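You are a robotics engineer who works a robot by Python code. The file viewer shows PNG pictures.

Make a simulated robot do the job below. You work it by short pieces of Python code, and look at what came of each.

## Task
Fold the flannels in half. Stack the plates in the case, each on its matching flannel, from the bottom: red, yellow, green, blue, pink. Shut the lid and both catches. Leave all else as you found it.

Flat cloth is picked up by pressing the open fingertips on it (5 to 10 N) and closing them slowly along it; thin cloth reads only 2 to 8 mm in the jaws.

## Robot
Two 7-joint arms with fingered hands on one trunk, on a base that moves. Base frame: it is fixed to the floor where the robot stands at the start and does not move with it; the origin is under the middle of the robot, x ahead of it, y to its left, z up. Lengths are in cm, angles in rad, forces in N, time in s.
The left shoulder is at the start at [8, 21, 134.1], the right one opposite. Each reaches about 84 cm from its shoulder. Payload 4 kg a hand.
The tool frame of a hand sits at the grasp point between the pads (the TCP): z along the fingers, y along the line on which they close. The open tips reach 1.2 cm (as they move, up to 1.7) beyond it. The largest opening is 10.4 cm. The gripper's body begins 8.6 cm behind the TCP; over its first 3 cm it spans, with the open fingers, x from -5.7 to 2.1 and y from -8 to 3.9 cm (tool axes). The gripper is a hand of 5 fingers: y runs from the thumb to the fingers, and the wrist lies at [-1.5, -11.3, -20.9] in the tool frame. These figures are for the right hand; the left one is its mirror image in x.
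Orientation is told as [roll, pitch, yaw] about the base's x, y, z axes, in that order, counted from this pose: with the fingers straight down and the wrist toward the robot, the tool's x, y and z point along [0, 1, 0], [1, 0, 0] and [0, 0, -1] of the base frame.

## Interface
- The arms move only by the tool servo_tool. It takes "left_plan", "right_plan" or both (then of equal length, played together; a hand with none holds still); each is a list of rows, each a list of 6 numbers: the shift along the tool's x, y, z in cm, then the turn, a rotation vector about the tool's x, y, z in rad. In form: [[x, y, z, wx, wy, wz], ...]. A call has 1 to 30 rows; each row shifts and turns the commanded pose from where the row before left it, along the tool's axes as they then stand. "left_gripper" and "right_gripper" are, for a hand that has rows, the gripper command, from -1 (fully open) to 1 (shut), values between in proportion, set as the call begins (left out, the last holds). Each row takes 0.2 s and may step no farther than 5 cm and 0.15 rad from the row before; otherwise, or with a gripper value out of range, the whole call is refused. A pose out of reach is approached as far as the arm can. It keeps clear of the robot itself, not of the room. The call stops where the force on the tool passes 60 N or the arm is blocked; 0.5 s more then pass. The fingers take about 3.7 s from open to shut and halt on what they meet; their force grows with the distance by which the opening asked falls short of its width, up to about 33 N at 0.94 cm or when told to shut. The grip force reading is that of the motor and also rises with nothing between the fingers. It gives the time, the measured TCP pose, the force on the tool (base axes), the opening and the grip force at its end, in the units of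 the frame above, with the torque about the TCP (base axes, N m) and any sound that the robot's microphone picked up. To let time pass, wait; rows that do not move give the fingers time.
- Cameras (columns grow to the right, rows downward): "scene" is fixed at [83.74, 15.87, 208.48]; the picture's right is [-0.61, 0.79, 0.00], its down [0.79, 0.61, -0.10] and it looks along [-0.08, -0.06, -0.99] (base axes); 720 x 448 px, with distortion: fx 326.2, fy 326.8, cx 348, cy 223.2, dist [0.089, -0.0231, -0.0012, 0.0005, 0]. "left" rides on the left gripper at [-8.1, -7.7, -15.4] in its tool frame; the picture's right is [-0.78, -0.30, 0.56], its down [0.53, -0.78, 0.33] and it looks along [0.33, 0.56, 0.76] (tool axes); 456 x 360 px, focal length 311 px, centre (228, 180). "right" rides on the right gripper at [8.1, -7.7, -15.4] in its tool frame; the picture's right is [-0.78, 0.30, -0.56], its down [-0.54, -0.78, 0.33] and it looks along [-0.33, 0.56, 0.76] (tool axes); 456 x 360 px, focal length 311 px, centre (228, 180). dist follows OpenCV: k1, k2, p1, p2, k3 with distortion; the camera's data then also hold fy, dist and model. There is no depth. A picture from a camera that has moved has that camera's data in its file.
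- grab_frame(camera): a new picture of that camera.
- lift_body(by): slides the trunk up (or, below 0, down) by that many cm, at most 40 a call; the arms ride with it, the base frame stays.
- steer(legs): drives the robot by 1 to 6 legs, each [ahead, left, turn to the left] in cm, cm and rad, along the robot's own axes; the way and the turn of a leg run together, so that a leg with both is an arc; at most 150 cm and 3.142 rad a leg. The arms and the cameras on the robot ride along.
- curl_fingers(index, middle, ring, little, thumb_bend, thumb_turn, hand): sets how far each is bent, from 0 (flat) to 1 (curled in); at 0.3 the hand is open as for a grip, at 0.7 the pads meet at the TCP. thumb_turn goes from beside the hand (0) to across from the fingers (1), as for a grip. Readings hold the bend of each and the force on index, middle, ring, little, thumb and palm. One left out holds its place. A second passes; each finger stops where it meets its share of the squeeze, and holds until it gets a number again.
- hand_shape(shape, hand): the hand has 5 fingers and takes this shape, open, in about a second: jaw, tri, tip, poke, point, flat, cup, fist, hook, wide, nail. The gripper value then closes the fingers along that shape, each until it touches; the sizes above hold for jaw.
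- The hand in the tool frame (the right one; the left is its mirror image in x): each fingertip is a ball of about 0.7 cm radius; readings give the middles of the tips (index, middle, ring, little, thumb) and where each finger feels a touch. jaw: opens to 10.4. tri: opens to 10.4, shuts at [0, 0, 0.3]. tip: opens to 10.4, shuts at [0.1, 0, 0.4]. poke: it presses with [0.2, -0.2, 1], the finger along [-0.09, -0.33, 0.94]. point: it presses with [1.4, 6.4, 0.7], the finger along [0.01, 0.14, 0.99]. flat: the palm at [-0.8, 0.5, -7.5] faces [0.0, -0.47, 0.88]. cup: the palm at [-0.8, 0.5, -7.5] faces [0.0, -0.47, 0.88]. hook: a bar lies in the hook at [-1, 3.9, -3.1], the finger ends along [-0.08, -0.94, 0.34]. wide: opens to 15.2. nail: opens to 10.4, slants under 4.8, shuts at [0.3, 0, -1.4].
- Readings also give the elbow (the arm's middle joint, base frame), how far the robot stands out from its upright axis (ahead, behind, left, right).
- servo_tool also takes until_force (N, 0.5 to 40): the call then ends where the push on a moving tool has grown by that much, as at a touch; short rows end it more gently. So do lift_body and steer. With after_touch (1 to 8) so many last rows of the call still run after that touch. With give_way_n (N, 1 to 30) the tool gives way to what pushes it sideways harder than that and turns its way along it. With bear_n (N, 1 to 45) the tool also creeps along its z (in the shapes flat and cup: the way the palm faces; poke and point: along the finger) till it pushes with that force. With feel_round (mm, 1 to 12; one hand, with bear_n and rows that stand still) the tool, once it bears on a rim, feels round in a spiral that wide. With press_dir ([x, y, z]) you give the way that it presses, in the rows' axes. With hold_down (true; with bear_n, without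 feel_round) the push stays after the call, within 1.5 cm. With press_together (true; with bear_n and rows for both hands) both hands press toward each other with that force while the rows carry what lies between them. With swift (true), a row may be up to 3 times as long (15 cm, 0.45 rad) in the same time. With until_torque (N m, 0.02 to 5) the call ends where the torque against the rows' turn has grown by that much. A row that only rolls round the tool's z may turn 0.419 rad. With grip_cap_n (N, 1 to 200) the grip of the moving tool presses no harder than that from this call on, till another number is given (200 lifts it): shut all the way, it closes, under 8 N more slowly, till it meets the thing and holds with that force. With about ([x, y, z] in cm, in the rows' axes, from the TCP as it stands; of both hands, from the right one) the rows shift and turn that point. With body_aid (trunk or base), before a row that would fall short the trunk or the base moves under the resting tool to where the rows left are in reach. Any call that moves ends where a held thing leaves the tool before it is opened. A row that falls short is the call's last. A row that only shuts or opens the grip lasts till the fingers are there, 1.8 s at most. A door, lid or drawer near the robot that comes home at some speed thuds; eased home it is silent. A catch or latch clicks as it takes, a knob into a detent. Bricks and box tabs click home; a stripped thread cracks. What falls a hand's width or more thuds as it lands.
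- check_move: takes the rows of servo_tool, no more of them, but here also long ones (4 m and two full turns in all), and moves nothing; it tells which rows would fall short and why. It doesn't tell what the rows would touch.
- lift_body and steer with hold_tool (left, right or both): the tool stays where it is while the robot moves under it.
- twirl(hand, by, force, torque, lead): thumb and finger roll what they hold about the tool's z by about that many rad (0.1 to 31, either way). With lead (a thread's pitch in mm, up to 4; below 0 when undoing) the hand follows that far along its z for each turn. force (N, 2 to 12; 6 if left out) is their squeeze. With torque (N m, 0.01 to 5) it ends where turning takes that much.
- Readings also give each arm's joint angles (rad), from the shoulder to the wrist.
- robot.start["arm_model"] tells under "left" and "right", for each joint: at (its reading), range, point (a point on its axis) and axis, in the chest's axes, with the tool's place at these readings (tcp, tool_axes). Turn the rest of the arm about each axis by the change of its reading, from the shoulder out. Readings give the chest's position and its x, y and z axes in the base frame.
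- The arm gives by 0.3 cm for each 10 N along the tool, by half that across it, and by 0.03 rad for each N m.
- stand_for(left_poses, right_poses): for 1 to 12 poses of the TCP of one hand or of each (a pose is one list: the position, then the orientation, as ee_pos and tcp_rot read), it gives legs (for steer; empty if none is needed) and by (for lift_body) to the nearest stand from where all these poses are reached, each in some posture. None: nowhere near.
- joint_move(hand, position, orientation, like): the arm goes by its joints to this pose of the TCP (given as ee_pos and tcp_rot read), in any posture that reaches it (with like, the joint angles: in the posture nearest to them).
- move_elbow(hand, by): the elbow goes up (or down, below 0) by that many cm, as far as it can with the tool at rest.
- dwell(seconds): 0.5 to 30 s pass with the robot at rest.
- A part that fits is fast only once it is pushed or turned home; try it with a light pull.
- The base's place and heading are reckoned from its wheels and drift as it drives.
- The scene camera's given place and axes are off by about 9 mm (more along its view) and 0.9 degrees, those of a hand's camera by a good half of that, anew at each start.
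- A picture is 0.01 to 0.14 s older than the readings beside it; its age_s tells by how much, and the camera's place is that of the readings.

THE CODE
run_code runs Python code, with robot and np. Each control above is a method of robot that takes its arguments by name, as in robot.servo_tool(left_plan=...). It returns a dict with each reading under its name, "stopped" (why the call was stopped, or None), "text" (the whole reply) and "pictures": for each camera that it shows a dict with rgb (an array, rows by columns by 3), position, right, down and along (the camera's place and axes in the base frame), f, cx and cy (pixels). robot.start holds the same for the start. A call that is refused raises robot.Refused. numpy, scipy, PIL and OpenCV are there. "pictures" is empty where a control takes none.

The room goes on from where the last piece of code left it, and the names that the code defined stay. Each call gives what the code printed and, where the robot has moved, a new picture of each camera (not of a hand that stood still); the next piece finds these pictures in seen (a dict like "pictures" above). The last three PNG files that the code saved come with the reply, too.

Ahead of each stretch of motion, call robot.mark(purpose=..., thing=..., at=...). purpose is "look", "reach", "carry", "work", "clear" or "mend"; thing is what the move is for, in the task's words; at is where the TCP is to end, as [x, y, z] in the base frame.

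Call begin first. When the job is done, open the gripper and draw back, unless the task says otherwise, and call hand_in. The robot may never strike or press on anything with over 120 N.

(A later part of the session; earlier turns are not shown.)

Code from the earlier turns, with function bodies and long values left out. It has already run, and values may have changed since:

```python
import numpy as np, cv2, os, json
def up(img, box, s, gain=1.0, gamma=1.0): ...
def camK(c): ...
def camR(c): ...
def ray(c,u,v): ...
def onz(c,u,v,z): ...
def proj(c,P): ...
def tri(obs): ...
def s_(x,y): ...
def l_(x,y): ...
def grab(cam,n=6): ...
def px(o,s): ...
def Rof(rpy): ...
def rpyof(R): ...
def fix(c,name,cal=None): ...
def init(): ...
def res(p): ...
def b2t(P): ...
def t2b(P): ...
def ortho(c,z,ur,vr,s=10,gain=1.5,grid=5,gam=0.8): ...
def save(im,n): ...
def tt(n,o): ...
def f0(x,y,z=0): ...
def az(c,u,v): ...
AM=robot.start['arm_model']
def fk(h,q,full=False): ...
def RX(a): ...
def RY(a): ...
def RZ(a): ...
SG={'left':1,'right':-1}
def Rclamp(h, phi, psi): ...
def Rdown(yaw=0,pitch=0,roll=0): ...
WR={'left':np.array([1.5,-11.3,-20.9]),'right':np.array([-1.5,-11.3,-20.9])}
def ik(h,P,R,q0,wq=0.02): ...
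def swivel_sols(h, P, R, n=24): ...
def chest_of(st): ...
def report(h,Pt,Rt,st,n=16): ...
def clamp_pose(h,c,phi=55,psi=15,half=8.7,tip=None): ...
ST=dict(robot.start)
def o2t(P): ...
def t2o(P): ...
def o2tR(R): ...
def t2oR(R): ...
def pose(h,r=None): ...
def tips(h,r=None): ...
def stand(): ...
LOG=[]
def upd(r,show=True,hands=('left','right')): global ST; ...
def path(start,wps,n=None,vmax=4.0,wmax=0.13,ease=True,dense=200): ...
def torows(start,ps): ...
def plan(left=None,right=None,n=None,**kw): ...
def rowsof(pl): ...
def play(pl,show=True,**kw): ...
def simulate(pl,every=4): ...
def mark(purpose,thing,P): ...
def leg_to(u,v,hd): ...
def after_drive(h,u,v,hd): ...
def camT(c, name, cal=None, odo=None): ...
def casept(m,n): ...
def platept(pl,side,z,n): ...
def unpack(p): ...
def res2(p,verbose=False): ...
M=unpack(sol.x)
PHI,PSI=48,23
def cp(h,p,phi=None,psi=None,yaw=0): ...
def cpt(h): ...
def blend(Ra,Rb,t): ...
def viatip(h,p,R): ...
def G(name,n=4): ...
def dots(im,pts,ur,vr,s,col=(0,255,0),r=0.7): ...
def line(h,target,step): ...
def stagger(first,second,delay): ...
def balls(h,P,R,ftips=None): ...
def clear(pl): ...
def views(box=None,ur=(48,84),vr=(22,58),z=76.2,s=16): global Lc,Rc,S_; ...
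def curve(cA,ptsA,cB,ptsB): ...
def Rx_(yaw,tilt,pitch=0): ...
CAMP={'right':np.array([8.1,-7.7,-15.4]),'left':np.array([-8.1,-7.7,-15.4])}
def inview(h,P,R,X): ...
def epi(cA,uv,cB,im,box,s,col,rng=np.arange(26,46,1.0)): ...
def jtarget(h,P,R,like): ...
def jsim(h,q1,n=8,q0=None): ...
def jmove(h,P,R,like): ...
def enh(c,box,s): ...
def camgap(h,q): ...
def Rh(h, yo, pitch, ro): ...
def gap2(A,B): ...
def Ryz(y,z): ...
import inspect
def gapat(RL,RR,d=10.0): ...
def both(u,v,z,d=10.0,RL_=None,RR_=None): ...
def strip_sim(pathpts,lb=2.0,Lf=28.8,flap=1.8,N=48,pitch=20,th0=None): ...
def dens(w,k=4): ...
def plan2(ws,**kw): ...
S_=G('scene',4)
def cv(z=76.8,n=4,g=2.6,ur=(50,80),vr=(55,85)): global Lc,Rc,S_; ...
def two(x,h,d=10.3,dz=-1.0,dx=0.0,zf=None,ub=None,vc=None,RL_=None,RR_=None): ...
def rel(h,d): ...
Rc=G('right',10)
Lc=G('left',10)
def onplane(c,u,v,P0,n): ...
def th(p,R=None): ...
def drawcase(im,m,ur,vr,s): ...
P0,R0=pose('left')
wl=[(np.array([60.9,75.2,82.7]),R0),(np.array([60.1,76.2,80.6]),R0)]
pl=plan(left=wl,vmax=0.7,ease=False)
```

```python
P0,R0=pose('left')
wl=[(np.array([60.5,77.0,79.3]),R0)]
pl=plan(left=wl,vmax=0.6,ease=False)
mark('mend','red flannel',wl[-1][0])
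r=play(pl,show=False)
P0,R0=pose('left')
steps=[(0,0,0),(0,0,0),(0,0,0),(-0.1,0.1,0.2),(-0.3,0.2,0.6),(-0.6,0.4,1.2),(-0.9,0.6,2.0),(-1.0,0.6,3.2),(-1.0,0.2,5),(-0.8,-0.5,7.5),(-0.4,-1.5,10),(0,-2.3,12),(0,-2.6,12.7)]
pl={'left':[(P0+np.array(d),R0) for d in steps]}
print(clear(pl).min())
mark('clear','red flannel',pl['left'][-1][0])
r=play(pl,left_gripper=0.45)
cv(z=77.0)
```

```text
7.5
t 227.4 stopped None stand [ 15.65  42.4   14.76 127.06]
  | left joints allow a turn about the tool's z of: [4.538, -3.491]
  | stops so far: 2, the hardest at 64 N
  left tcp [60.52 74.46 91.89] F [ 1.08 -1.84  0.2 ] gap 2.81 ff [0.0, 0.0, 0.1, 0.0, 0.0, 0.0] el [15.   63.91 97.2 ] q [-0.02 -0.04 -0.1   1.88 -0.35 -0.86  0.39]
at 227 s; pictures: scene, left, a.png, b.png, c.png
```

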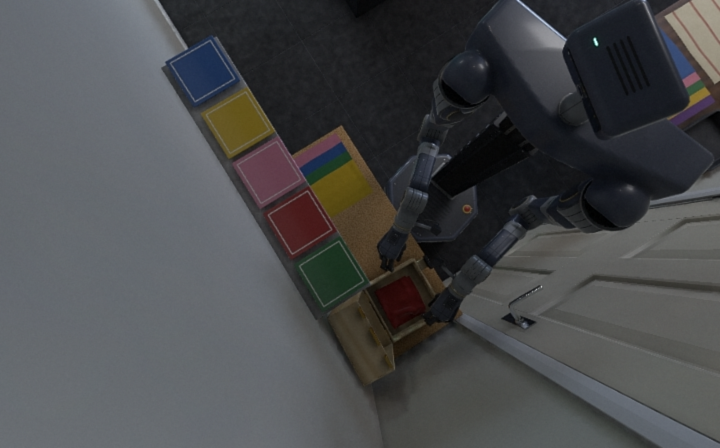

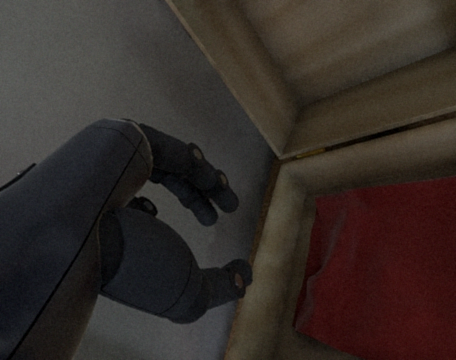

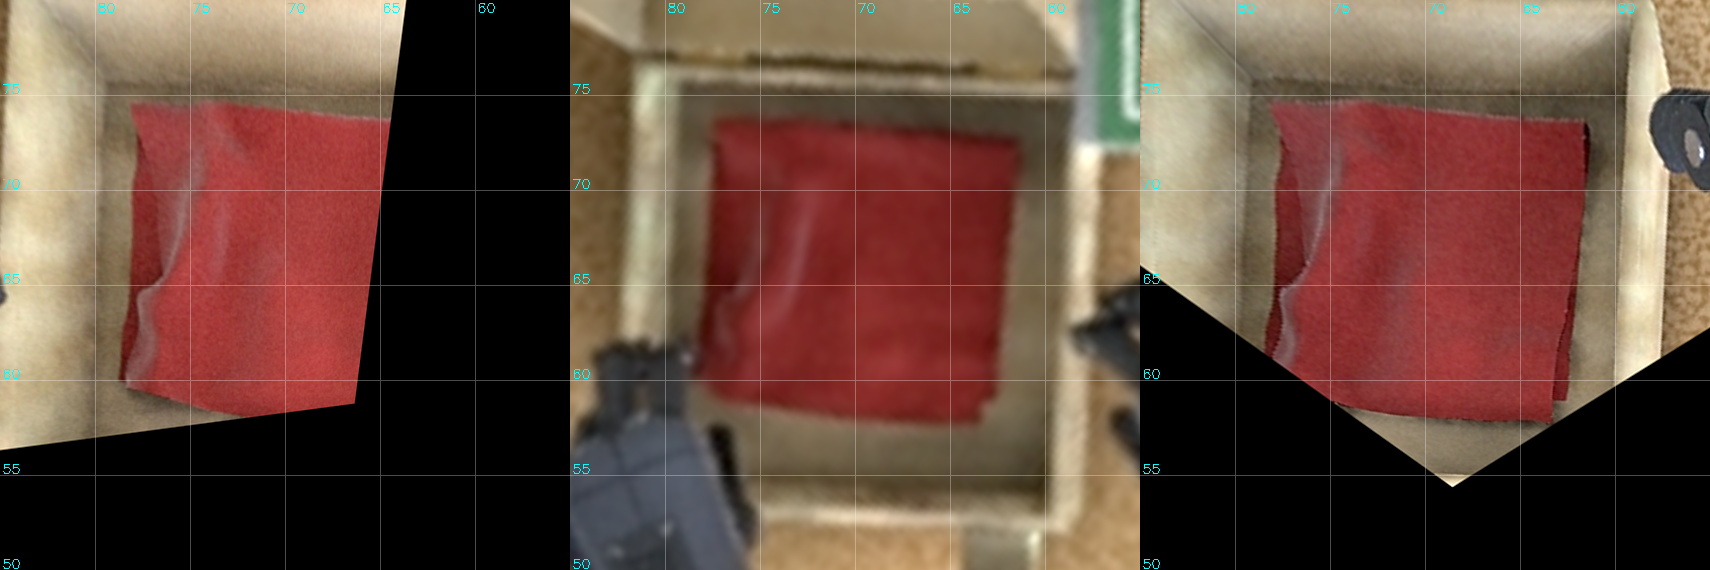

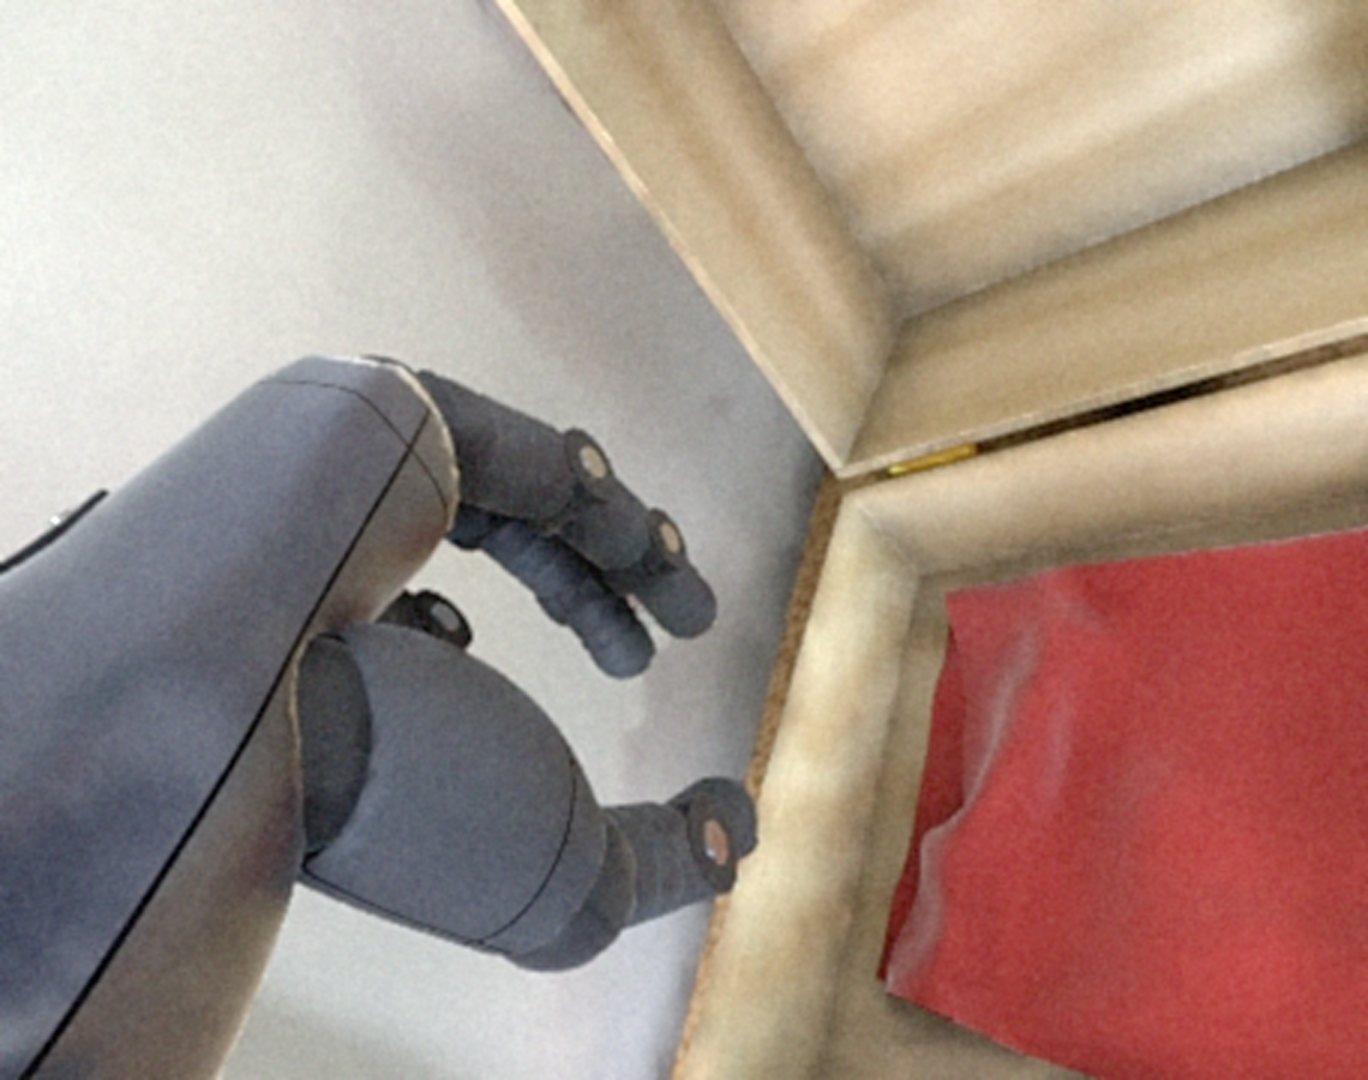

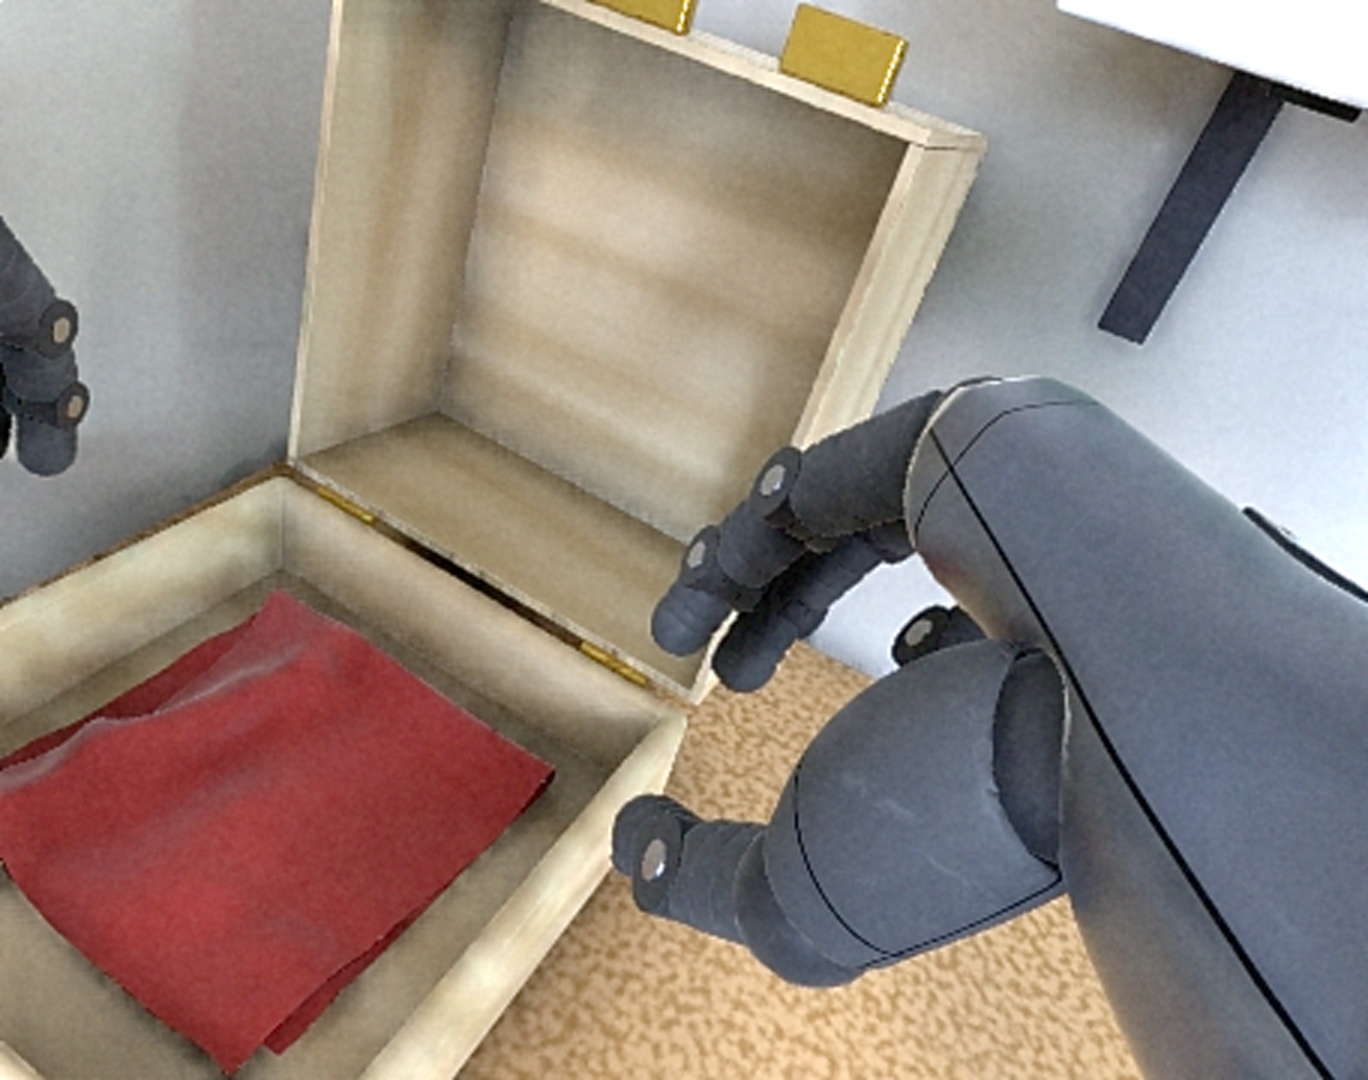

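```python
from scipy.optimize import least_squares
p3_=px((0,0),3)
obs=[(Rc,'rim_bl',(279,474)),(Rc,'lrim_bl',(288,462)),(Rc,'rim_br',(689,713)),(Rc,'lrim_br',(697,701)),(Rc,'lrim_fr',(929,145)),(Rc,'floor_bl',(283,570)),(Lc,'rim_bl',(845,493)),(Lc,'lrim_bl',(838,476)),(Lc,'floor_bl',(918,572))]
def fitcase(obs,m0,idx=(0,1,2)):
    def res(p):
        m=np.array(m0,float); m[list(idx)]=p
        return np.concatenate([proj(c,t2b(casept(m,n)[None]))[0]-p3_(*q) for c,n,q in obs])
    s=least_squares(res,np.array(m0)[list(idx)]); m=np.array(m0,float); m[list(idx)]=s.x
    print(m,'yaw deg %.1f'%np.degrees(m[2]),np.round(s.fun.reshape(-1,2),1).tolist()); return m
m1=fitcase(obs,M['case'])
m2=fitcase(obs,M['case'],(0,1,2,8))
im=drawcase(ortho(S_,81.05,(46,82),(54,86),26,2.6),m1,(46,82),(54,86),26); save(im,'a.png')
print(M['pl'],M['zp'],M['side'],M['zt'])
```

```text
[65.38 69.38 -0.03 11.55 11.53  0.96 81.05 76.46  1.69 10.83  0.41] yaw deg -1.9 [[0.5, 1.0], [-0.0, 1.5], [-0.4, -0.4], [-0.6, -0.6], [-3.4, -2.1], [-0.6, -1.1], [1.8, -0.3], [3.1, 0.4], [2.1, 0.1]]
[65.39 69.54 -0.04 11.55 11.53  0.96 81.05 76.46  1.8  10.83  0.41] yaw deg -2.1 [[0.0, 0.5], [-0.3, 1.0], [-1.3, -0.8], [-1.5, -1.1], [0.4, -0.6], [-1.1, -1.5], [1.0, -0.3], [2.4, 0.3], [1.2, 0.1]]
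[[ 81.35 -26.41   0.01]
 [ 80.6   -7.71   0.  ]
 [ 80.64   9.99  -0.  ]
 [ 80.69  27.73  -0.  ]
 [ 80.76  45.4   -0.  ]] 111.82127561248979 13.67055264890585 75.51871558466446
at 227 s; pictures: a.png
```

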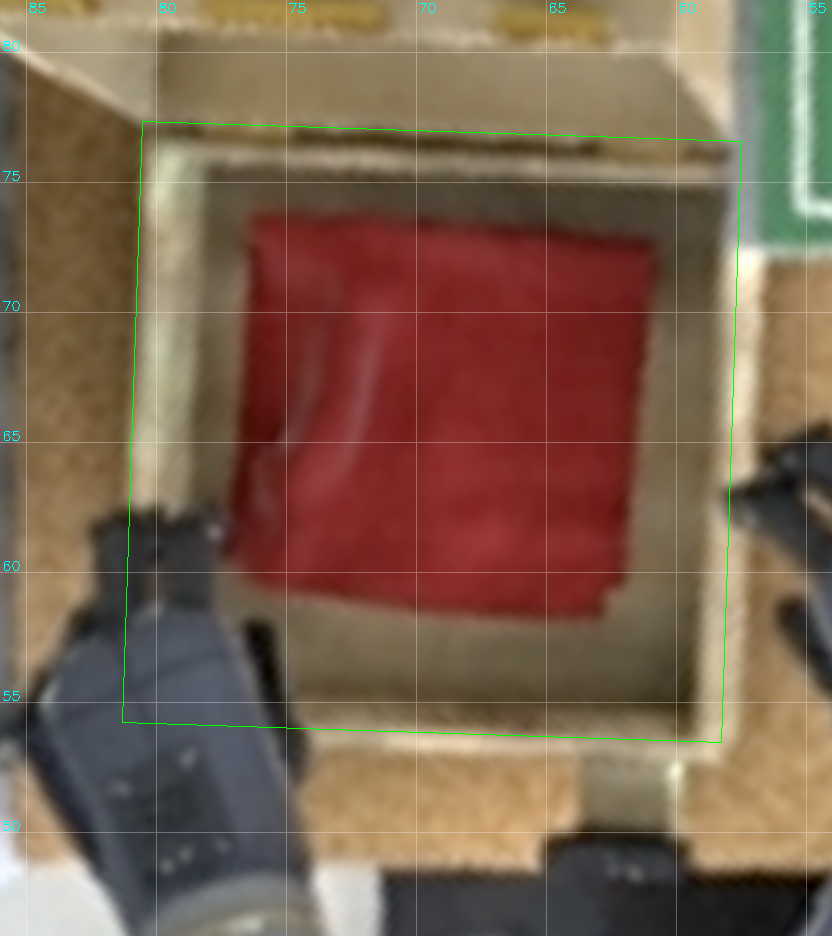

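```python
S0=camT(dict(robot.start['pictures']['scene']),'scene'); S_=G('scene',10)
box=(320,245,470,400)
a=up(np.array(S0['rgb'],np.float32),box,6,2.6,0.8); b=up(S_['rgb'],box,6,2.6,0.8)
def dr(im,c,m,o,s):
    for grp in (['rim_fl','rim_fr','rim_br','rim_bl'],['lrim_fl','lrim_fr','lrim_br','lrim_bl'],['ltop_fl','ltop_fr','lrim_fr','lrim_fl']):
        q=proj(c,t2b(np.array([casept(m,n) for n in grp]))); cv2.polylines(im,[((q-o+.5)*s-.5).astype(np.int32)],True,(0,255,0),1)
    return im
save(np.hstack([dr(a,S0,M['case'],box[:2],6),dr(b,S_,m1,box[:2],6)]),'a.png')
save(dr(up(Rc['rgb'],(0,0,456,360),3,2.6,0.75),Rc,m1,(0,0),3),'b.png')
```

```text
at 227 s; pictures: a.png, b.png
```

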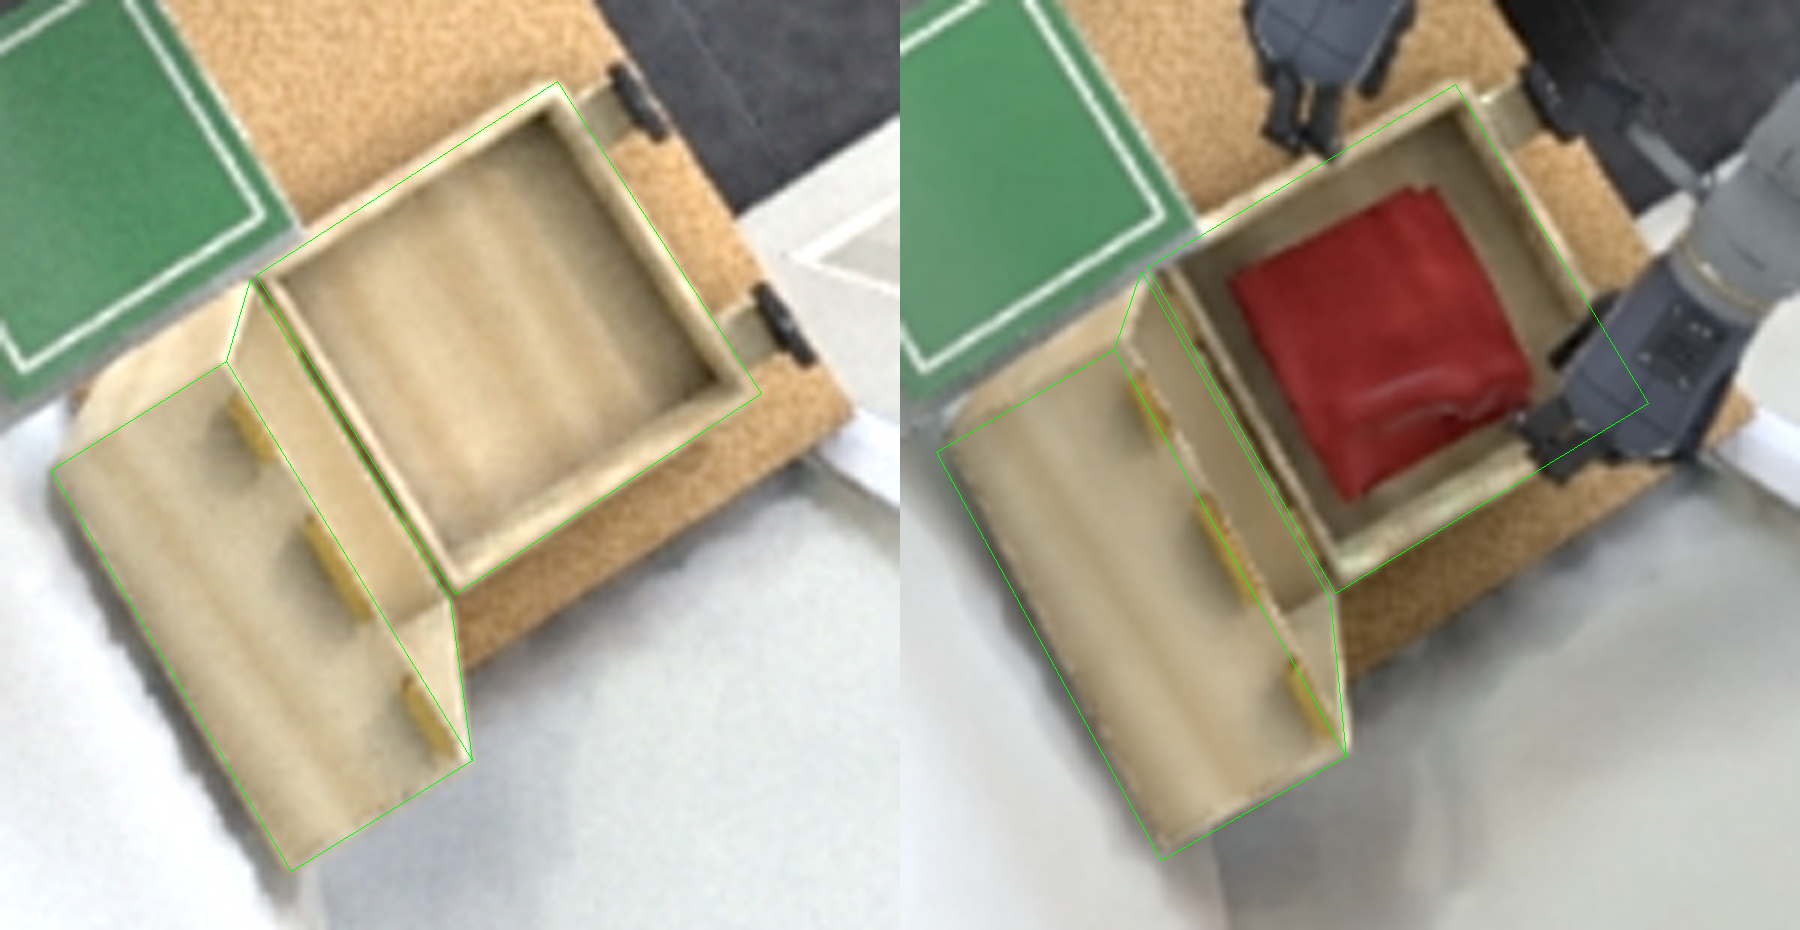

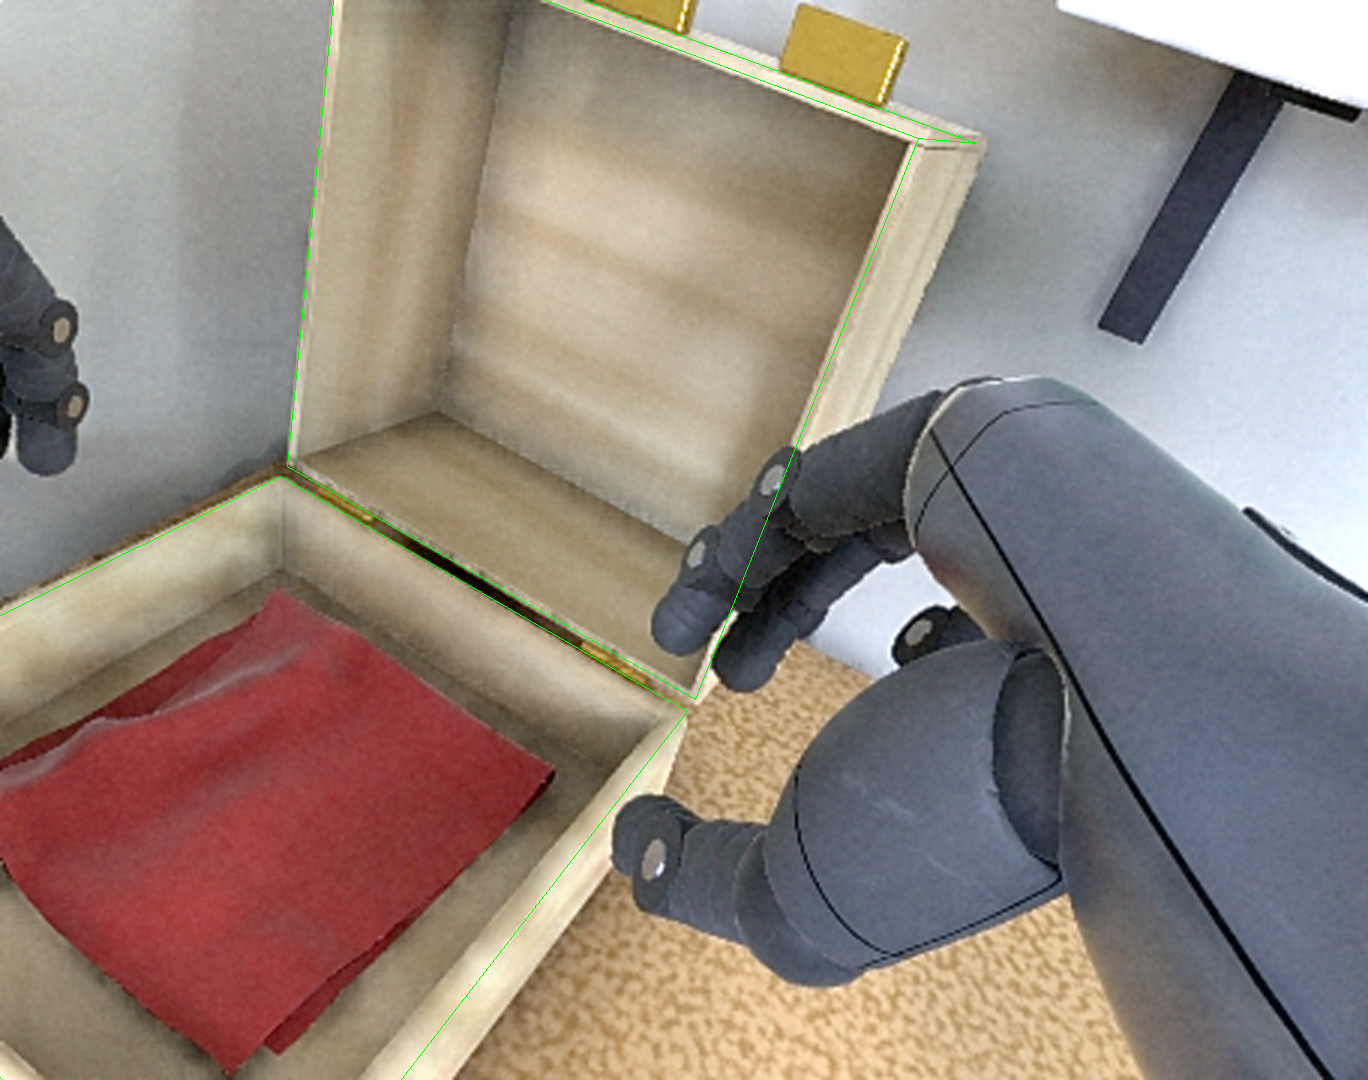

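```python
M['case'][0:3]=[65.1,69.3,-0.035]
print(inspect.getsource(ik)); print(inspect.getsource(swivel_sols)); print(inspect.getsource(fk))
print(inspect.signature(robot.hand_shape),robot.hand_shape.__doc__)
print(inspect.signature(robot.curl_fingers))
for h in ('left','right'):
    P_,R_=cp(h,[0,0,0]); print(h,'tcp',P_,'wr',P_+R_@WR[h],'cam',P_+R_@CAMP[h],'axes',R_.T.round(2).tolist())
print(PHI,PSI,SG)
print([ (l.get('time'),l.get('left_shape'),l.get('right_shape')) for l in LOG[:14]])
for l in LOG:
    for h in ('left','right'):
        if l.get(h+'_shape')=='flat': print(h,l[h+'_bend'],l[h+'_fingertips'])
```

```text
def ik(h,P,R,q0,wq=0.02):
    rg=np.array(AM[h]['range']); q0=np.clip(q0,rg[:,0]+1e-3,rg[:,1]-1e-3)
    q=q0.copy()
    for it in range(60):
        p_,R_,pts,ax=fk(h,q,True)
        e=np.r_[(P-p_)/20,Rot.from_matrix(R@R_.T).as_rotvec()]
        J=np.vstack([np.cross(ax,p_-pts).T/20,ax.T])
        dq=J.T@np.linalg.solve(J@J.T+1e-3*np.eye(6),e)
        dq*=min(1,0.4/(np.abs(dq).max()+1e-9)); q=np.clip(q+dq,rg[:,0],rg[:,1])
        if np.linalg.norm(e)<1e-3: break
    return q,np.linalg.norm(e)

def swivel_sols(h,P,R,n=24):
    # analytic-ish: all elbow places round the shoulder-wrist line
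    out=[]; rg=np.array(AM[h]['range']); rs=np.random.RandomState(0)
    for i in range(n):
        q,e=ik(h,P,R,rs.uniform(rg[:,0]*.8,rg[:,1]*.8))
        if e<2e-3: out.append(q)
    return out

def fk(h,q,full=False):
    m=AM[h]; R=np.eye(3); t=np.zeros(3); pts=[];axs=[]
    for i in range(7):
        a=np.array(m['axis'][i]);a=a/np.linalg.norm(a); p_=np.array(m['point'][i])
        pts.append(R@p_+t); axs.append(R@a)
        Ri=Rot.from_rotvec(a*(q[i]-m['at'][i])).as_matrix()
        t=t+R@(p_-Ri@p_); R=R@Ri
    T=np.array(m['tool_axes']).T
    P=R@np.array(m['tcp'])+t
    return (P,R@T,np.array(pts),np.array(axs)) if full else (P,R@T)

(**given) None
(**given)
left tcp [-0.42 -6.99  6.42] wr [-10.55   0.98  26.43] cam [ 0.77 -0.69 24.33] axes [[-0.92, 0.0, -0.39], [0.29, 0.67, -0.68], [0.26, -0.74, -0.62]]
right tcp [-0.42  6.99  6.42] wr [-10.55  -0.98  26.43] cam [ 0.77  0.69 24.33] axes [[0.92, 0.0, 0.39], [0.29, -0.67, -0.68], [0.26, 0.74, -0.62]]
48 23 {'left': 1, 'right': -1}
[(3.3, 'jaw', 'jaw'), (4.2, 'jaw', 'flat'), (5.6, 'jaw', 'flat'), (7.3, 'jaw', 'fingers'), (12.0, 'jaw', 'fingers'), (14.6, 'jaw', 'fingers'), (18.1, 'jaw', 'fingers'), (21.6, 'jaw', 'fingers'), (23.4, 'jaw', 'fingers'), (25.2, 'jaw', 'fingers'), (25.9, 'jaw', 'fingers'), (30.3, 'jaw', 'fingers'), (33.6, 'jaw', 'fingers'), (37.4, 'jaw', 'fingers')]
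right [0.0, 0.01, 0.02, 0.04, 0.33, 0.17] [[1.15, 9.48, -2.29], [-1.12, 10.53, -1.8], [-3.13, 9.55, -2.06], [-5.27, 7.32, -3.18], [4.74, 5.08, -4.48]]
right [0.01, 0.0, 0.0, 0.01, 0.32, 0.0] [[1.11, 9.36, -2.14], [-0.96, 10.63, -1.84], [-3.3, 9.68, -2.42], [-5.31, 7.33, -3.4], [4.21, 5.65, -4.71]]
at 227 s; pictures: none, as the robot has not moved
```

```python
for l in LOG[3:6]: print(l['right_bend'],l['right_fingertips'])
def bestq(h,Pt,Rt,st,n=14,ref=None):
    c,C=chest_of(st); P_=C.T@(Pt-c); R_=C.T@Rt; rg=np.array(AM[h]['range'])
    q0=np.array([0,0.45,0,1.5,0,-1.1,0.]) if ref is None else ref
    q,e=ik(h,P_,R_,q0); pts=fk(h,q,True)[2]@C.T+c
    d=np.linalg.norm(P_+R_@WR[h]-np.array(AM[h]['point'][1]))
    return q,e,pts[3],d,np.minimum(q-rg[:,0],rg[:,1]-q).min()
def showst(st,tasks):
    print('STAND',st)
    for nm,z,(a,b) in tasks:
        s=(st[0],st[1],st[2],z); out=''
        for h,p in (('left',a),('right',b)):
            q,e,el,d,mg=bestq(h,*p,s); out+=' | %s d%.0f e%.2f mg%.2f el%s q%s'%(h[0],d,e,mg,np.round(el).astype(int),np.round(q,1))
        print('  %-9s'%nm,out)
def clampat(u,v,z,w=8.7,yaw=0):
    d=RZ(yaw)@np.array([0,w,0]); c=np.array([u,v,z],float); return cp('left',c+d,yaw=yaw),cp('right',c-d,yaw=yaw)
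UB,VC=57.1,69.4
RLp=Rh('left',10,5,10); RRp=Rh('right',10,5,14)
def pick(v,z=77,u=52.5): return (np.array([u,v+6.2,z]),RLp),(np.array([u,v-6.2,z]),RRp)
tasks=[('hang',127,two(-0.6,38)),('foldD',127,two(15,17)),('foldE',127,two(3,4.5)),('place',127,clampat(65.4,69.4,77.8)),('over',140,clampat(62,69.4,115)),('red',140,clampat(80.7,27.7,111.5)),('redup',140,clampat(62,27.7,115)),('green',140,clampat(80.7,45.4,111.5)),('yelF',122,pick(19.8)),('pinkF',122,pick(6.4))]
for st in [(16.5,42,0),(16.5,42,5),(15.65,42.4,14.8)]: showst(st,tasks)
```

```text
[0.07, 0.08, 0.09, 0.09, 0.73, 0.06] [[0.99, 8.7, -1.32], [-1.1, 9.54, -0.88], [-3.14, 8.83, -1.38], [-5.19, 6.97, -2.89], [4.21, 5.65, -4.71]]
[0.08, 0.08, 0.09, 0.09, 0.73, 0.06] [[0.99, 8.7, -1.32], [-1.1, 9.54, -0.88], [-3.14, 8.83, -1.38], [-5.19, 6.97, -2.89], [4.21, 5.65, -4.71]]
[0.08, 0.08, 0.08, 0.09, 0.73, 0.06] [[0.99, 8.7, -1.32], [-1.14, 9.49, -0.98], [-3.14, 8.83, -1.38], [-5.19, 6.97, -2.89], [4.21, 5.65, -4.71]]
STAND (16.5, 42, 0)
  hang       | l d22 e0.01 mg0.00 el[ 36  73 101] q[ 0.7  0.6  0.1  2.3  0.8 -2.  -0.2] | r d34 e0.00 mg0.53 el[ 38  33 103] q[-0.7  0.7 -0.3  1.8 -0.2 -1.5  0.9]
  foldD      | l d38 e0.00 mg0.91 el[31 65 98] q[ 0.4  0.3  0.2  1.6  0.6 -1.1 -0.6] | r d49 e0.00 mg1.05 el[ 37  29 101] q[-0.6  0.6 -0.2  1.1 -0.1 -0.6  0.7]
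  foldE      | l d39 e0.00 mg0.95 el[19 61 98] q[ 0.3 -0.1  0.3  1.6  0.9 -0.9 -1. ] | r d49 e0.00 mg1.05 el[30 25 98] q[-0.7  0.3 -0.3  1.1 -0.7 -0.4  1.4]
  place      | l d41 e0.00 mg0.51 el[30 63 98] q[ 0.1  0.3  0.5  1.5  0.3 -1.5  1. ] | r d54 e0.00 mg0.55 el[ 35  37 104] q[-0.9  0.8  0.1  0.8 -0.3 -1.1  2.5]
  over       | l d32 e0.11 mg0.00 el[ 34  80 117] q[ 1.   0.8 -0.6  1.9  0.9 -2.   1.7] | r d47 e0.00 mg0.23 el[ 36  42 122] q[-1.   1.   0.2  1.2 -0.3 -1.8  2.3]
  red        | l d53 e0.00 mg0.50 el[ 45  47 125] q[-0.6  1.1  0.3  0.9 -0.3 -1.5  1.9] | r d46 e0.00 mg0.23 el[ 47  26 121] q[-0.2  0.9  0.4  1.3 -0.1 -1.8  1.4]
  redup      | l d38 e0.00 mg0.02 el[ 36  47 117] q[-0.9  0.8  0.2  1.7 -0.3 -2.   2.1] | r d28 e0.49 mg0.00 el[ 40  23 115] q[-0.1  0.6  0.3  2.1  0.1 -2.   1.5]
  green      | l d47 e0.00 mg0.30 el[ 45  54 121] q[-0.4  0.9  0.4  1.2 -0.1 -1.7  1.6] | r d48 e0.00 mg0.36 el[ 45  33 122] q[-0.5  1.   0.3  1.1 -0.2 -1.7  1.7]
  yelF       | l d43 e0.00 mg0.89 el[29 61 92] q[-0.7  0.2 -0.5  1.4 -0.5 -1.1  1.1] | r d35 e0.00 mg0.69 el[18 24 93] q[ 0.4 -0.2  0.3  1.8  0.8 -1.3 -0.9]
  pinkF      | l d53 e0.00 mg0.82 el[34 49 97] q[-1.   0.7 -0.5  0.9 -0.4 -1.1  1.4] | r d43 e0.00 mg0.38 el[29 19 92] q[ 0.7  0.2  0.5  1.4  0.7 -1.6 -1.2]
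STAND (16.5, 42, 5)
  hang       | l d23 e0.00 mg0.00 el[ 36  72 101] q[ 0.5  0.6  0.2  2.2  0.7 -2.  -0.2] | r d33 e0.00 mg0.50 el[ 39  34 102] q[-0.7  0.7 -0.3  1.9 -0.3 -1.5  0.9]
  foldD      | l d40 e0.00 mg0.94 el[30 66 98] q[ 0.3  0.3  0.1  1.6  0.5 -1.1 -0.5] | r d48 e0.00 mg1.14 el[ 37  29 100] q[-0.5  0.5 -0.2  1.2 -0.1 -0.6  0.7]
  foldE      | l d39 e0.00 mg0.98 el[18 61 97] q[ 0.3 -0.1  0.2  1.6  0.9 -0.9 -1. ] | r d48 e0.00 mg1.11 el[30 25 97] q[-0.6  0.2 -0.3  1.1 -0.7 -0.5  1.4]
  place      | l d43 e0.00 mg0.53 el[30 64 98] q[ 0.   0.3  0.4  1.4  0.2 -1.5  1. ] | r d53 e0.00 mg0.54 el[ 36  37 103] q[-0.9  0.7  0.1  0.9 -0.3 -1.2  2.5]
  over       | l d33 e0.17 mg0.00 el[ 35  78 116] q[ 0.7  0.7 -0.4  1.8  0.7 -2.   1.6] | r d46 e0.00 mg0.18 el[ 37  43 121] q[-1.   1.   0.2  1.3 -0.4 -1.8  2.3]
  red        | l d55 e0.00 mg0.57 el[ 44  48 127] q[-0.7  1.2  0.3  0.7 -0.2 -1.4  1.9] | r d44 e0.00 mg0.19 el[ 48  27 120] q[-0.1  0.9  0.4  1.3 -0.1 -1.8  1.3]
  redup      | l d39 e0.00 mg0.06 el[ 36  48 118] q[-0.9  0.8  0.2  1.6 -0.2 -2.   2.1] | r d26 e0.57 mg0.00 el[ 41  21 114] q[ 0.1  0.6  0.1  2.2  0.3 -2.   1.6]
  green      | l d49 e0.00 mg0.35 el[ 45  55 122] q[-0.4  1.   0.3  1.1 -0.1 -1.7  1.6] | r d46 e0.00 mg0.31 el[ 46  34 121] q[-0.4  0.9  0.4  1.2 -0.2 -1.7  1.7]
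  yelF       | l d44 e0.00 mg0.91 el[28 61 93] q[-0.7  0.3 -0.5  1.4 -0.4 -1.1  1.1] | r d35 e0.00 mg0.67 el[19 25 93] q[ 0.4 -0.2  0.4  1.8  0.8 -1.3 -0.9]
  pinkF      | l d54 e0.00 mg0.74 el[34 49 98] q[-1.1  0.7 -0.5  0.8 -0.4 -1.1  1.4] | r d43 e0.00 mg0.33 el[31 20 92] q[ 0.7  0.2  0.6  1.4  0.6 -1.7 -1.3]
STAND (15.65, 42.4, 14.8)
  hang       | l d26 e0.00 mg0.12 el[ 33  72 102] q[ 0.2  0.6  0.1  2.1  0.5 -1.9 -0.2] | r d30 e0.00 mg0.44 el[ 39  35 101] q[-0.6  0.6 -0.3  2.  -0.3 -1.6  0.8]
  foldD      | l d43 e0.00 mg1.03 el[28 69 99] q[ 0.1  0.4 -0.   1.4  0.5 -1.  -0.5] | r d45 e0.00 mg1.23 el[37 30 99] q[-0.4  0.4 -0.1  1.3 -0.1 -0.7  0.7]
  foldE      | l d41 e0.00 mg1.08 el[16 64 97] q[ 0.2  0.   0.1  1.5  0.8 -0.8 -0.9] | r d46 e0.00 mg1.24 el[30 25 97] q[-0.5  0.1 -0.2  1.3 -0.8 -0.5  1.4]
  place      | l d46 e0.00 mg0.59 el[29 65 99] q[-0.1  0.4  0.4  1.3  0.2 -1.4  1.1] | r d50 e0.00 mg0.57 el[ 36  37 101] q[-0.8  0.6  0.2  1.1 -0.3 -1.2  2.4]
  over       | l d37 e0.22 mg0.00 el[ 36  71 117] q[ 0.1  0.8  0.1  1.7  0.3 -2.   1.3] | r d42 e0.00 mg0.11 el[ 37  44 120] q[-0.9  0.9  0.2  1.4 -0.4 -1.9  2.3]
  red        | l d59 e0.00 mg0.16 el[ 43  50 134] q[-0.8  1.4  0.2  0.2 -0.2 -1.2  2. ] | r d42 e0.00 mg0.12 el[ 49  29 119] q[ 0.1  0.9  0.5  1.4 -0.1 -1.9  1.3]
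  redup      | l d44 e0.00 mg0.15 el[ 34  49 120] q[-1.   0.9  0.1  1.4 -0.2 -1.9  2.1] | r d24 e0.73 mg0.00 el[ 43  21 114] q[ 0.5  0.6  0.1  2.2  0.4 -2.   1.6]
  green      | l d53 e0.00 mg0.49 el[ 43  57 126] q[-0.6  1.1  0.3  0.8 -0.1 -1.5  1.6] | r d43 e0.00 mg0.23 el[ 47  36 119] q[-0.3  0.9  0.4  1.4 -0.2 -1.8  1.6]
  yelF       | l d47 e0.00 mg0.96 el[27 60 94] q[-0.8  0.4 -0.6  1.2 -0.3 -1.   1.1] | r d35 e0.00 mg0.62 el[20 27 93] q[ 0.4 -0.2  0.7  1.8  0.9 -1.4 -1. ]
  pinkF      | l d57 e0.00 mg0.52 el[ 31  48 101] q[-1.2  0.9 -0.6  0.6 -0.3 -0.9  1.4] | r d44 e0.00 mg0.23 el[36 21 93] q[ 0.8  0.3  0.8  1.4  0.5 -1.8 -1.4]
at 227 s; pictures: none, as the robot has not moved
```

```python
tasks=[('hang',127,two(-0.6,38)),('hang135',135,two(-0.6,38)),('foldE',127,two(3,4.5)),('place',127,clampat(65.4,69.4,77.8)),('mid',127,clampat(68,69.4,96)),('over',146,clampat(68,69.4,115)),('via',146,clampat(76,48,115.5)),('red',146,clampat(80.7,27.7,111.5)),('redup',146,clampat(79,27.7,115.5)),('green',146,clampat(80.7,45.4,111.5)),('yelF',127,pick(19.8)),('pinkF',127,pick(6.4))]
for st in [(16.5,39.5,8),(16.5,38,5),(16.5,36,10)]: showst(st,tasks)
```

```text
STAND (16.5, 39.5, 8)
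  hang       | l d25 e0.00 mg0.01 el[ 36  70 102] q[ 0.4  0.7  0.3  2.1  0.7 -2.  -0.3] | r d34 e0.00 mg0.50 el[ 39  33 103] q[-0.7  0.7 -0.3  1.8 -0.3 -1.5  0.9]
  hang135    | l d25 e0.00 mg0.29 el[ 28  65 106] q[ 0.4  0.3  0.2  2.1  0.7 -1.7 -0.5] | r d35 e0.00 mg0.74 el[ 36  28 108] q[-0.7  0.5 -0.3  1.8 -0.4 -1.3  1. ]
  foldE      | l d41 e0.00 mg1.05 el[19 60 97] q[ 0.3 -0.   0.2  1.5  0.9 -0.9 -1. ] | r d49 e0.00 mg1.07 el[32 24 98] q[-0.7  0.3 -0.3  1.1 -0.8 -0.5  1.5]
  place      | l d44 e0.00 mg0.53 el[31 62 98] q[ 0.   0.4  0.4  1.4  0.2 -1.5  0.9] | r d54 e0.00 mg0.50 el[ 37  36 103] q[-0.9  0.7  0.1  0.8 -0.3 -1.1  2.5]
  mid        | l d41 e0.00 mg0.04 el[ 40  63 104] q[ 0.   0.7  0.4  1.5  0.1 -2.   1. ] | r d50 e0.00 mg0.44 el[ 39  40 109] q[-0.9  1.   0.2  1.  -0.3 -1.6  2.3]
  over       | l d41 e0.00 mg0.04 el[ 40  63 123] q[ 0.   0.7  0.4  1.5  0.1 -2.   1. ] | r d50 e0.00 mg0.44 el[ 39  40 128] q[-0.9  1.   0.2  1.  -0.3 -1.6  2.3]
  via        | l d45 e0.00 mg0.27 el[ 41  55 125] q[-0.4  0.8  0.3  1.3 -0.1 -1.7  1.5] | r d43 e0.00 mg0.28 el[ 42  33 124] q[-0.5  0.8  0.3  1.4 -0.2 -1.7  1.8]
  red        | l d55 e0.00 mg0.64 el[ 43  48 131] q[-0.7  1.1  0.3  0.7 -0.2 -1.3  1.9] | r d44 e0.00 mg0.32 el[ 45  25 123] q[-0.1  0.7  0.5  1.4 -0.  -1.7  1.4]
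  redup      | l d53 e0.00 mg0.55 el[ 42  47 130] q[-0.7  1.1  0.3  0.8 -0.2 -1.5  1.9] | r d42 e0.00 mg0.18 el[ 46  26 124] q[-0.1  0.8  0.5  1.5 -0.1 -1.8  1.4]
  green      | l d50 e0.00 mg0.49 el[ 43  54 126] q[-0.4  0.9  0.3  1.  -0.1 -1.5  1.6] | r d47 e0.00 mg0.45 el[ 44  31 124] q[-0.4  0.8  0.4  1.2 -0.2 -1.6  1.7]
  yelF       | l d46 e0.00 mg1.08 el[26 60 97] q[-0.7  0.2 -0.5  1.3 -0.4 -0.9  1.2] | r d37 e0.00 mg0.85 el[17 22 99] q[ 0.3 -0.3  0.5  1.7  0.9 -1.1 -1. ]
  pinkF      | l d55 e0.00 mg0.64 el[ 33  48 103] q[-1.1  0.7 -0.6  0.7 -0.4 -0.9  1.5] | r d44 e0.00 mg0.46 el[30 20 97] q[ 0.7  0.1  0.7  1.3  0.7 -1.6 -1.4]
STAND (16.5, 38, 5)
  hang       | l d26 e0.00 mg0.00 el[ 36  69 102] q[ 0.6  0.7  0.2  2.1  0.7 -2.  -0.3] | r d36 e0.00 mg0.54 el[ 39  32 104] q[-0.8  0.7 -0.3  1.7 -0.3 -1.5  0.9]
  hang135    | l d26 e0.00 mg0.25 el[ 30  64 106] q[ 0.5  0.3  0.3  2.1  0.7 -1.8 -0.5] | r d37 e0.00 mg0.76 el[ 36  28 108] q[-0.7  0.5 -0.4  1.7 -0.4 -1.2  1. ]
  foldE      | l d41 e0.00 mg1.04 el[21 58 97] q[ 0.4 -0.   0.3  1.5  0.9 -1.  -1.1] | r d51 e0.00 mg0.97 el[32 24 98] q[-0.8  0.4 -0.3  1.  -0.8 -0.5  1.6]
  place      | l d44 e0.00 mg0.51 el[32 61 98] q[ 0.1  0.4  0.4  1.4  0.2 -1.5  0.9] | r d56 e0.00 mg0.47 el[ 37  36 105] q[-0.9  0.8  0.1  0.6 -0.3 -1.1  2.5]
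  mid        | l d40 e0.00 mg0.02 el[ 41  62 104] q[ 0.1  0.7  0.5  1.5  0.1 -2.   1. ] | r d53 e0.00 mg0.50 el[ 39  39 110] q[-0.9  1.   0.2  0.9 -0.3 -1.5  2.4]
  over       | l d40 e0.00 mg0.02 el[ 41  62 123] q[ 0.1  0.7  0.5  1.5  0.1 -2.   1. ] | r d53 e0.00 mg0.50 el[ 39  39 129] q[-0.9  1.   0.2  0.9 -0.3 -1.5  2.4]
  via        | l d43 e0.00 mg0.23 el[ 42  53 124] q[-0.4  0.8  0.4  1.4 -0.1 -1.8  1.5] | r d45 e0.00 mg0.32 el[ 42  31 125] q[-0.6  0.8  0.3  1.3 -0.2 -1.7  1.9]
  red        | l d53 e0.00 mg0.63 el[ 43  47 129] q[-0.6  1.   0.3  0.8 -0.2 -1.4  1.9] | r d45 e0.00 mg0.35 el[ 45  24 123] q[-0.2  0.8  0.4  1.3 -0.1 -1.7  1.4]
  redup      | l d51 e0.00 mg0.49 el[ 43  46 129] q[-0.7  1.   0.3  1.  -0.2 -1.5  1.9] | r d43 e0.00 mg0.21 el[ 45  24 124] q[-0.2  0.8  0.4  1.4 -0.1 -1.8  1.4]
  green      | l d49 e0.00 mg0.45 el[ 43  53 125] q[-0.4  0.9  0.4  1.1 -0.1 -1.6  1.5] | r d48 e0.00 mg0.49 el[ 44  30 125] q[-0.5  0.9  0.3  1.1 -0.2 -1.5  1.8]
  yelF       | l d45 e0.00 mg1.09 el[25 59 97] q[-0.6  0.2 -0.5  1.3 -0.5 -0.9  1.1] | r d37 e0.00 mg0.84 el[15 20 99] q[ 0.2 -0.3  0.4  1.7  0.9 -1.1 -0.9]
  pinkF      | l d54 e0.00 mg0.78 el[ 33  49 101] q[-1.   0.6 -0.5  0.8 -0.4 -1.   1.5] | r d44 e0.00 mg0.52 el[27 18 97] q[ 0.6  0.1  0.6  1.4  0.7 -1.5 -1.3]
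STAND (16.5, 36, 10)
  hang       | l d28 e0.00 mg0.03 el[ 35  68 103] q[ 0.4  0.7  0.3  2.   0.7 -2.  -0.4] | r d37 e0.00 mg0.53 el[ 40  31 104] q[-0.7  0.7 -0.3  1.7 -0.3 -1.5  1. ]
  hang135    | l d28 e0.00 mg0.28 el[ 29  64 107] q[ 0.4  0.4  0.3  2.   0.7 -1.7 -0.5] | r d37 e0.00 mg0.74 el[ 37  27 108] q[-0.7  0.5 -0.3  1.7 -0.4 -1.3  1.1]
  foldE      | l d43 e0.00 mg1.03 el[21 58 97] q[ 0.4  0.1  0.2  1.4  0.9 -1.  -1.1] | r d51 e0.00 mg0.97 el[33 23 98] q[-0.7  0.4 -0.2  1.  -0.9 -0.5  1.6]
  place      | l d46 e0.00 mg0.53 el[32 60 99] q[ 0.1  0.5  0.4  1.3  0.2 -1.5  0.9] | r d56 e0.00 mg0.43 el[ 38  35 105] q[-0.9  0.8  0.1  0.6 -0.3 -1.1  2.6]
  mid        | l d43 e0.00 mg0.07 el[ 40  62 105] q[ 0.1  0.8  0.4  1.4  0.1 -1.9  1. ] | r d52 e0.00 mg0.50 el[ 40  39 110] q[-0.9  1.   0.2  0.9 -0.4 -1.5  2.4]
  over       | l d43 e0.00 mg0.07 el[ 40  62 124] q[ 0.1  0.8  0.4  1.4  0.1 -1.9  1. ] | r d52 e0.00 mg0.50 el[ 40  39 129] q[-0.9  1.   0.2  0.9 -0.4 -1.5  2.4]
  via        | l d45 e0.00 mg0.27 el[ 41  53 125] q[-0.4  0.9  0.3  1.3 -0.  -1.7  1.5] | r d44 e0.00 mg0.30 el[ 42  31 124] q[-0.6  0.8  0.3  1.4 -0.2 -1.7  1.9]
  red        | l d55 e0.00 mg0.66 el[ 42  46 130] q[-0.7  1.1  0.3  0.7 -0.2 -1.3  1.8] | r d43 e0.00 mg0.32 el[ 45  23 122] q[-0.1  0.7  0.5  1.4 -0.1 -1.7  1.4]
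  redup      | l d53 e0.00 mg0.52 el[ 42  45 130] q[-0.7  1.1  0.3  0.9 -0.2 -1.5  1.8] | r d41 e0.00 mg0.18 el[ 46  24 123] q[-0.2  0.8  0.4  1.5 -0.1 -1.8  1.4]
  green      | l d51 e0.00 mg0.49 el[ 42  52 126] q[-0.4  0.9  0.3  1.  -0.1 -1.5  1.5] | r d47 e0.00 mg0.46 el[ 44  30 124] q[-0.5  0.8  0.4  1.2 -0.2 -1.5  1.8]
  yelF       | l d44 e0.00 mg1.13 el[23 58 97] q[-0.6  0.1 -0.5  1.3 -0.4 -0.9  1. ] | r d36 e0.00 mg0.74 el[ 14  18 100] q[ 0.2 -0.4  0.4  1.7  0.9 -1.  -0.9]
  pinkF      | l d53 e0.00 mg0.81 el[ 31  48 101] q[-1.   0.6 -0.6  0.8 -0.4 -0.9  1.4] | r d42 e0.00 mg0.52 el[27 18 97] q[ 0.6  0.   0.7  1.4  0.8 -1.5 -1.3]
at 227 s; pictures: none, as the robot has not moved
```

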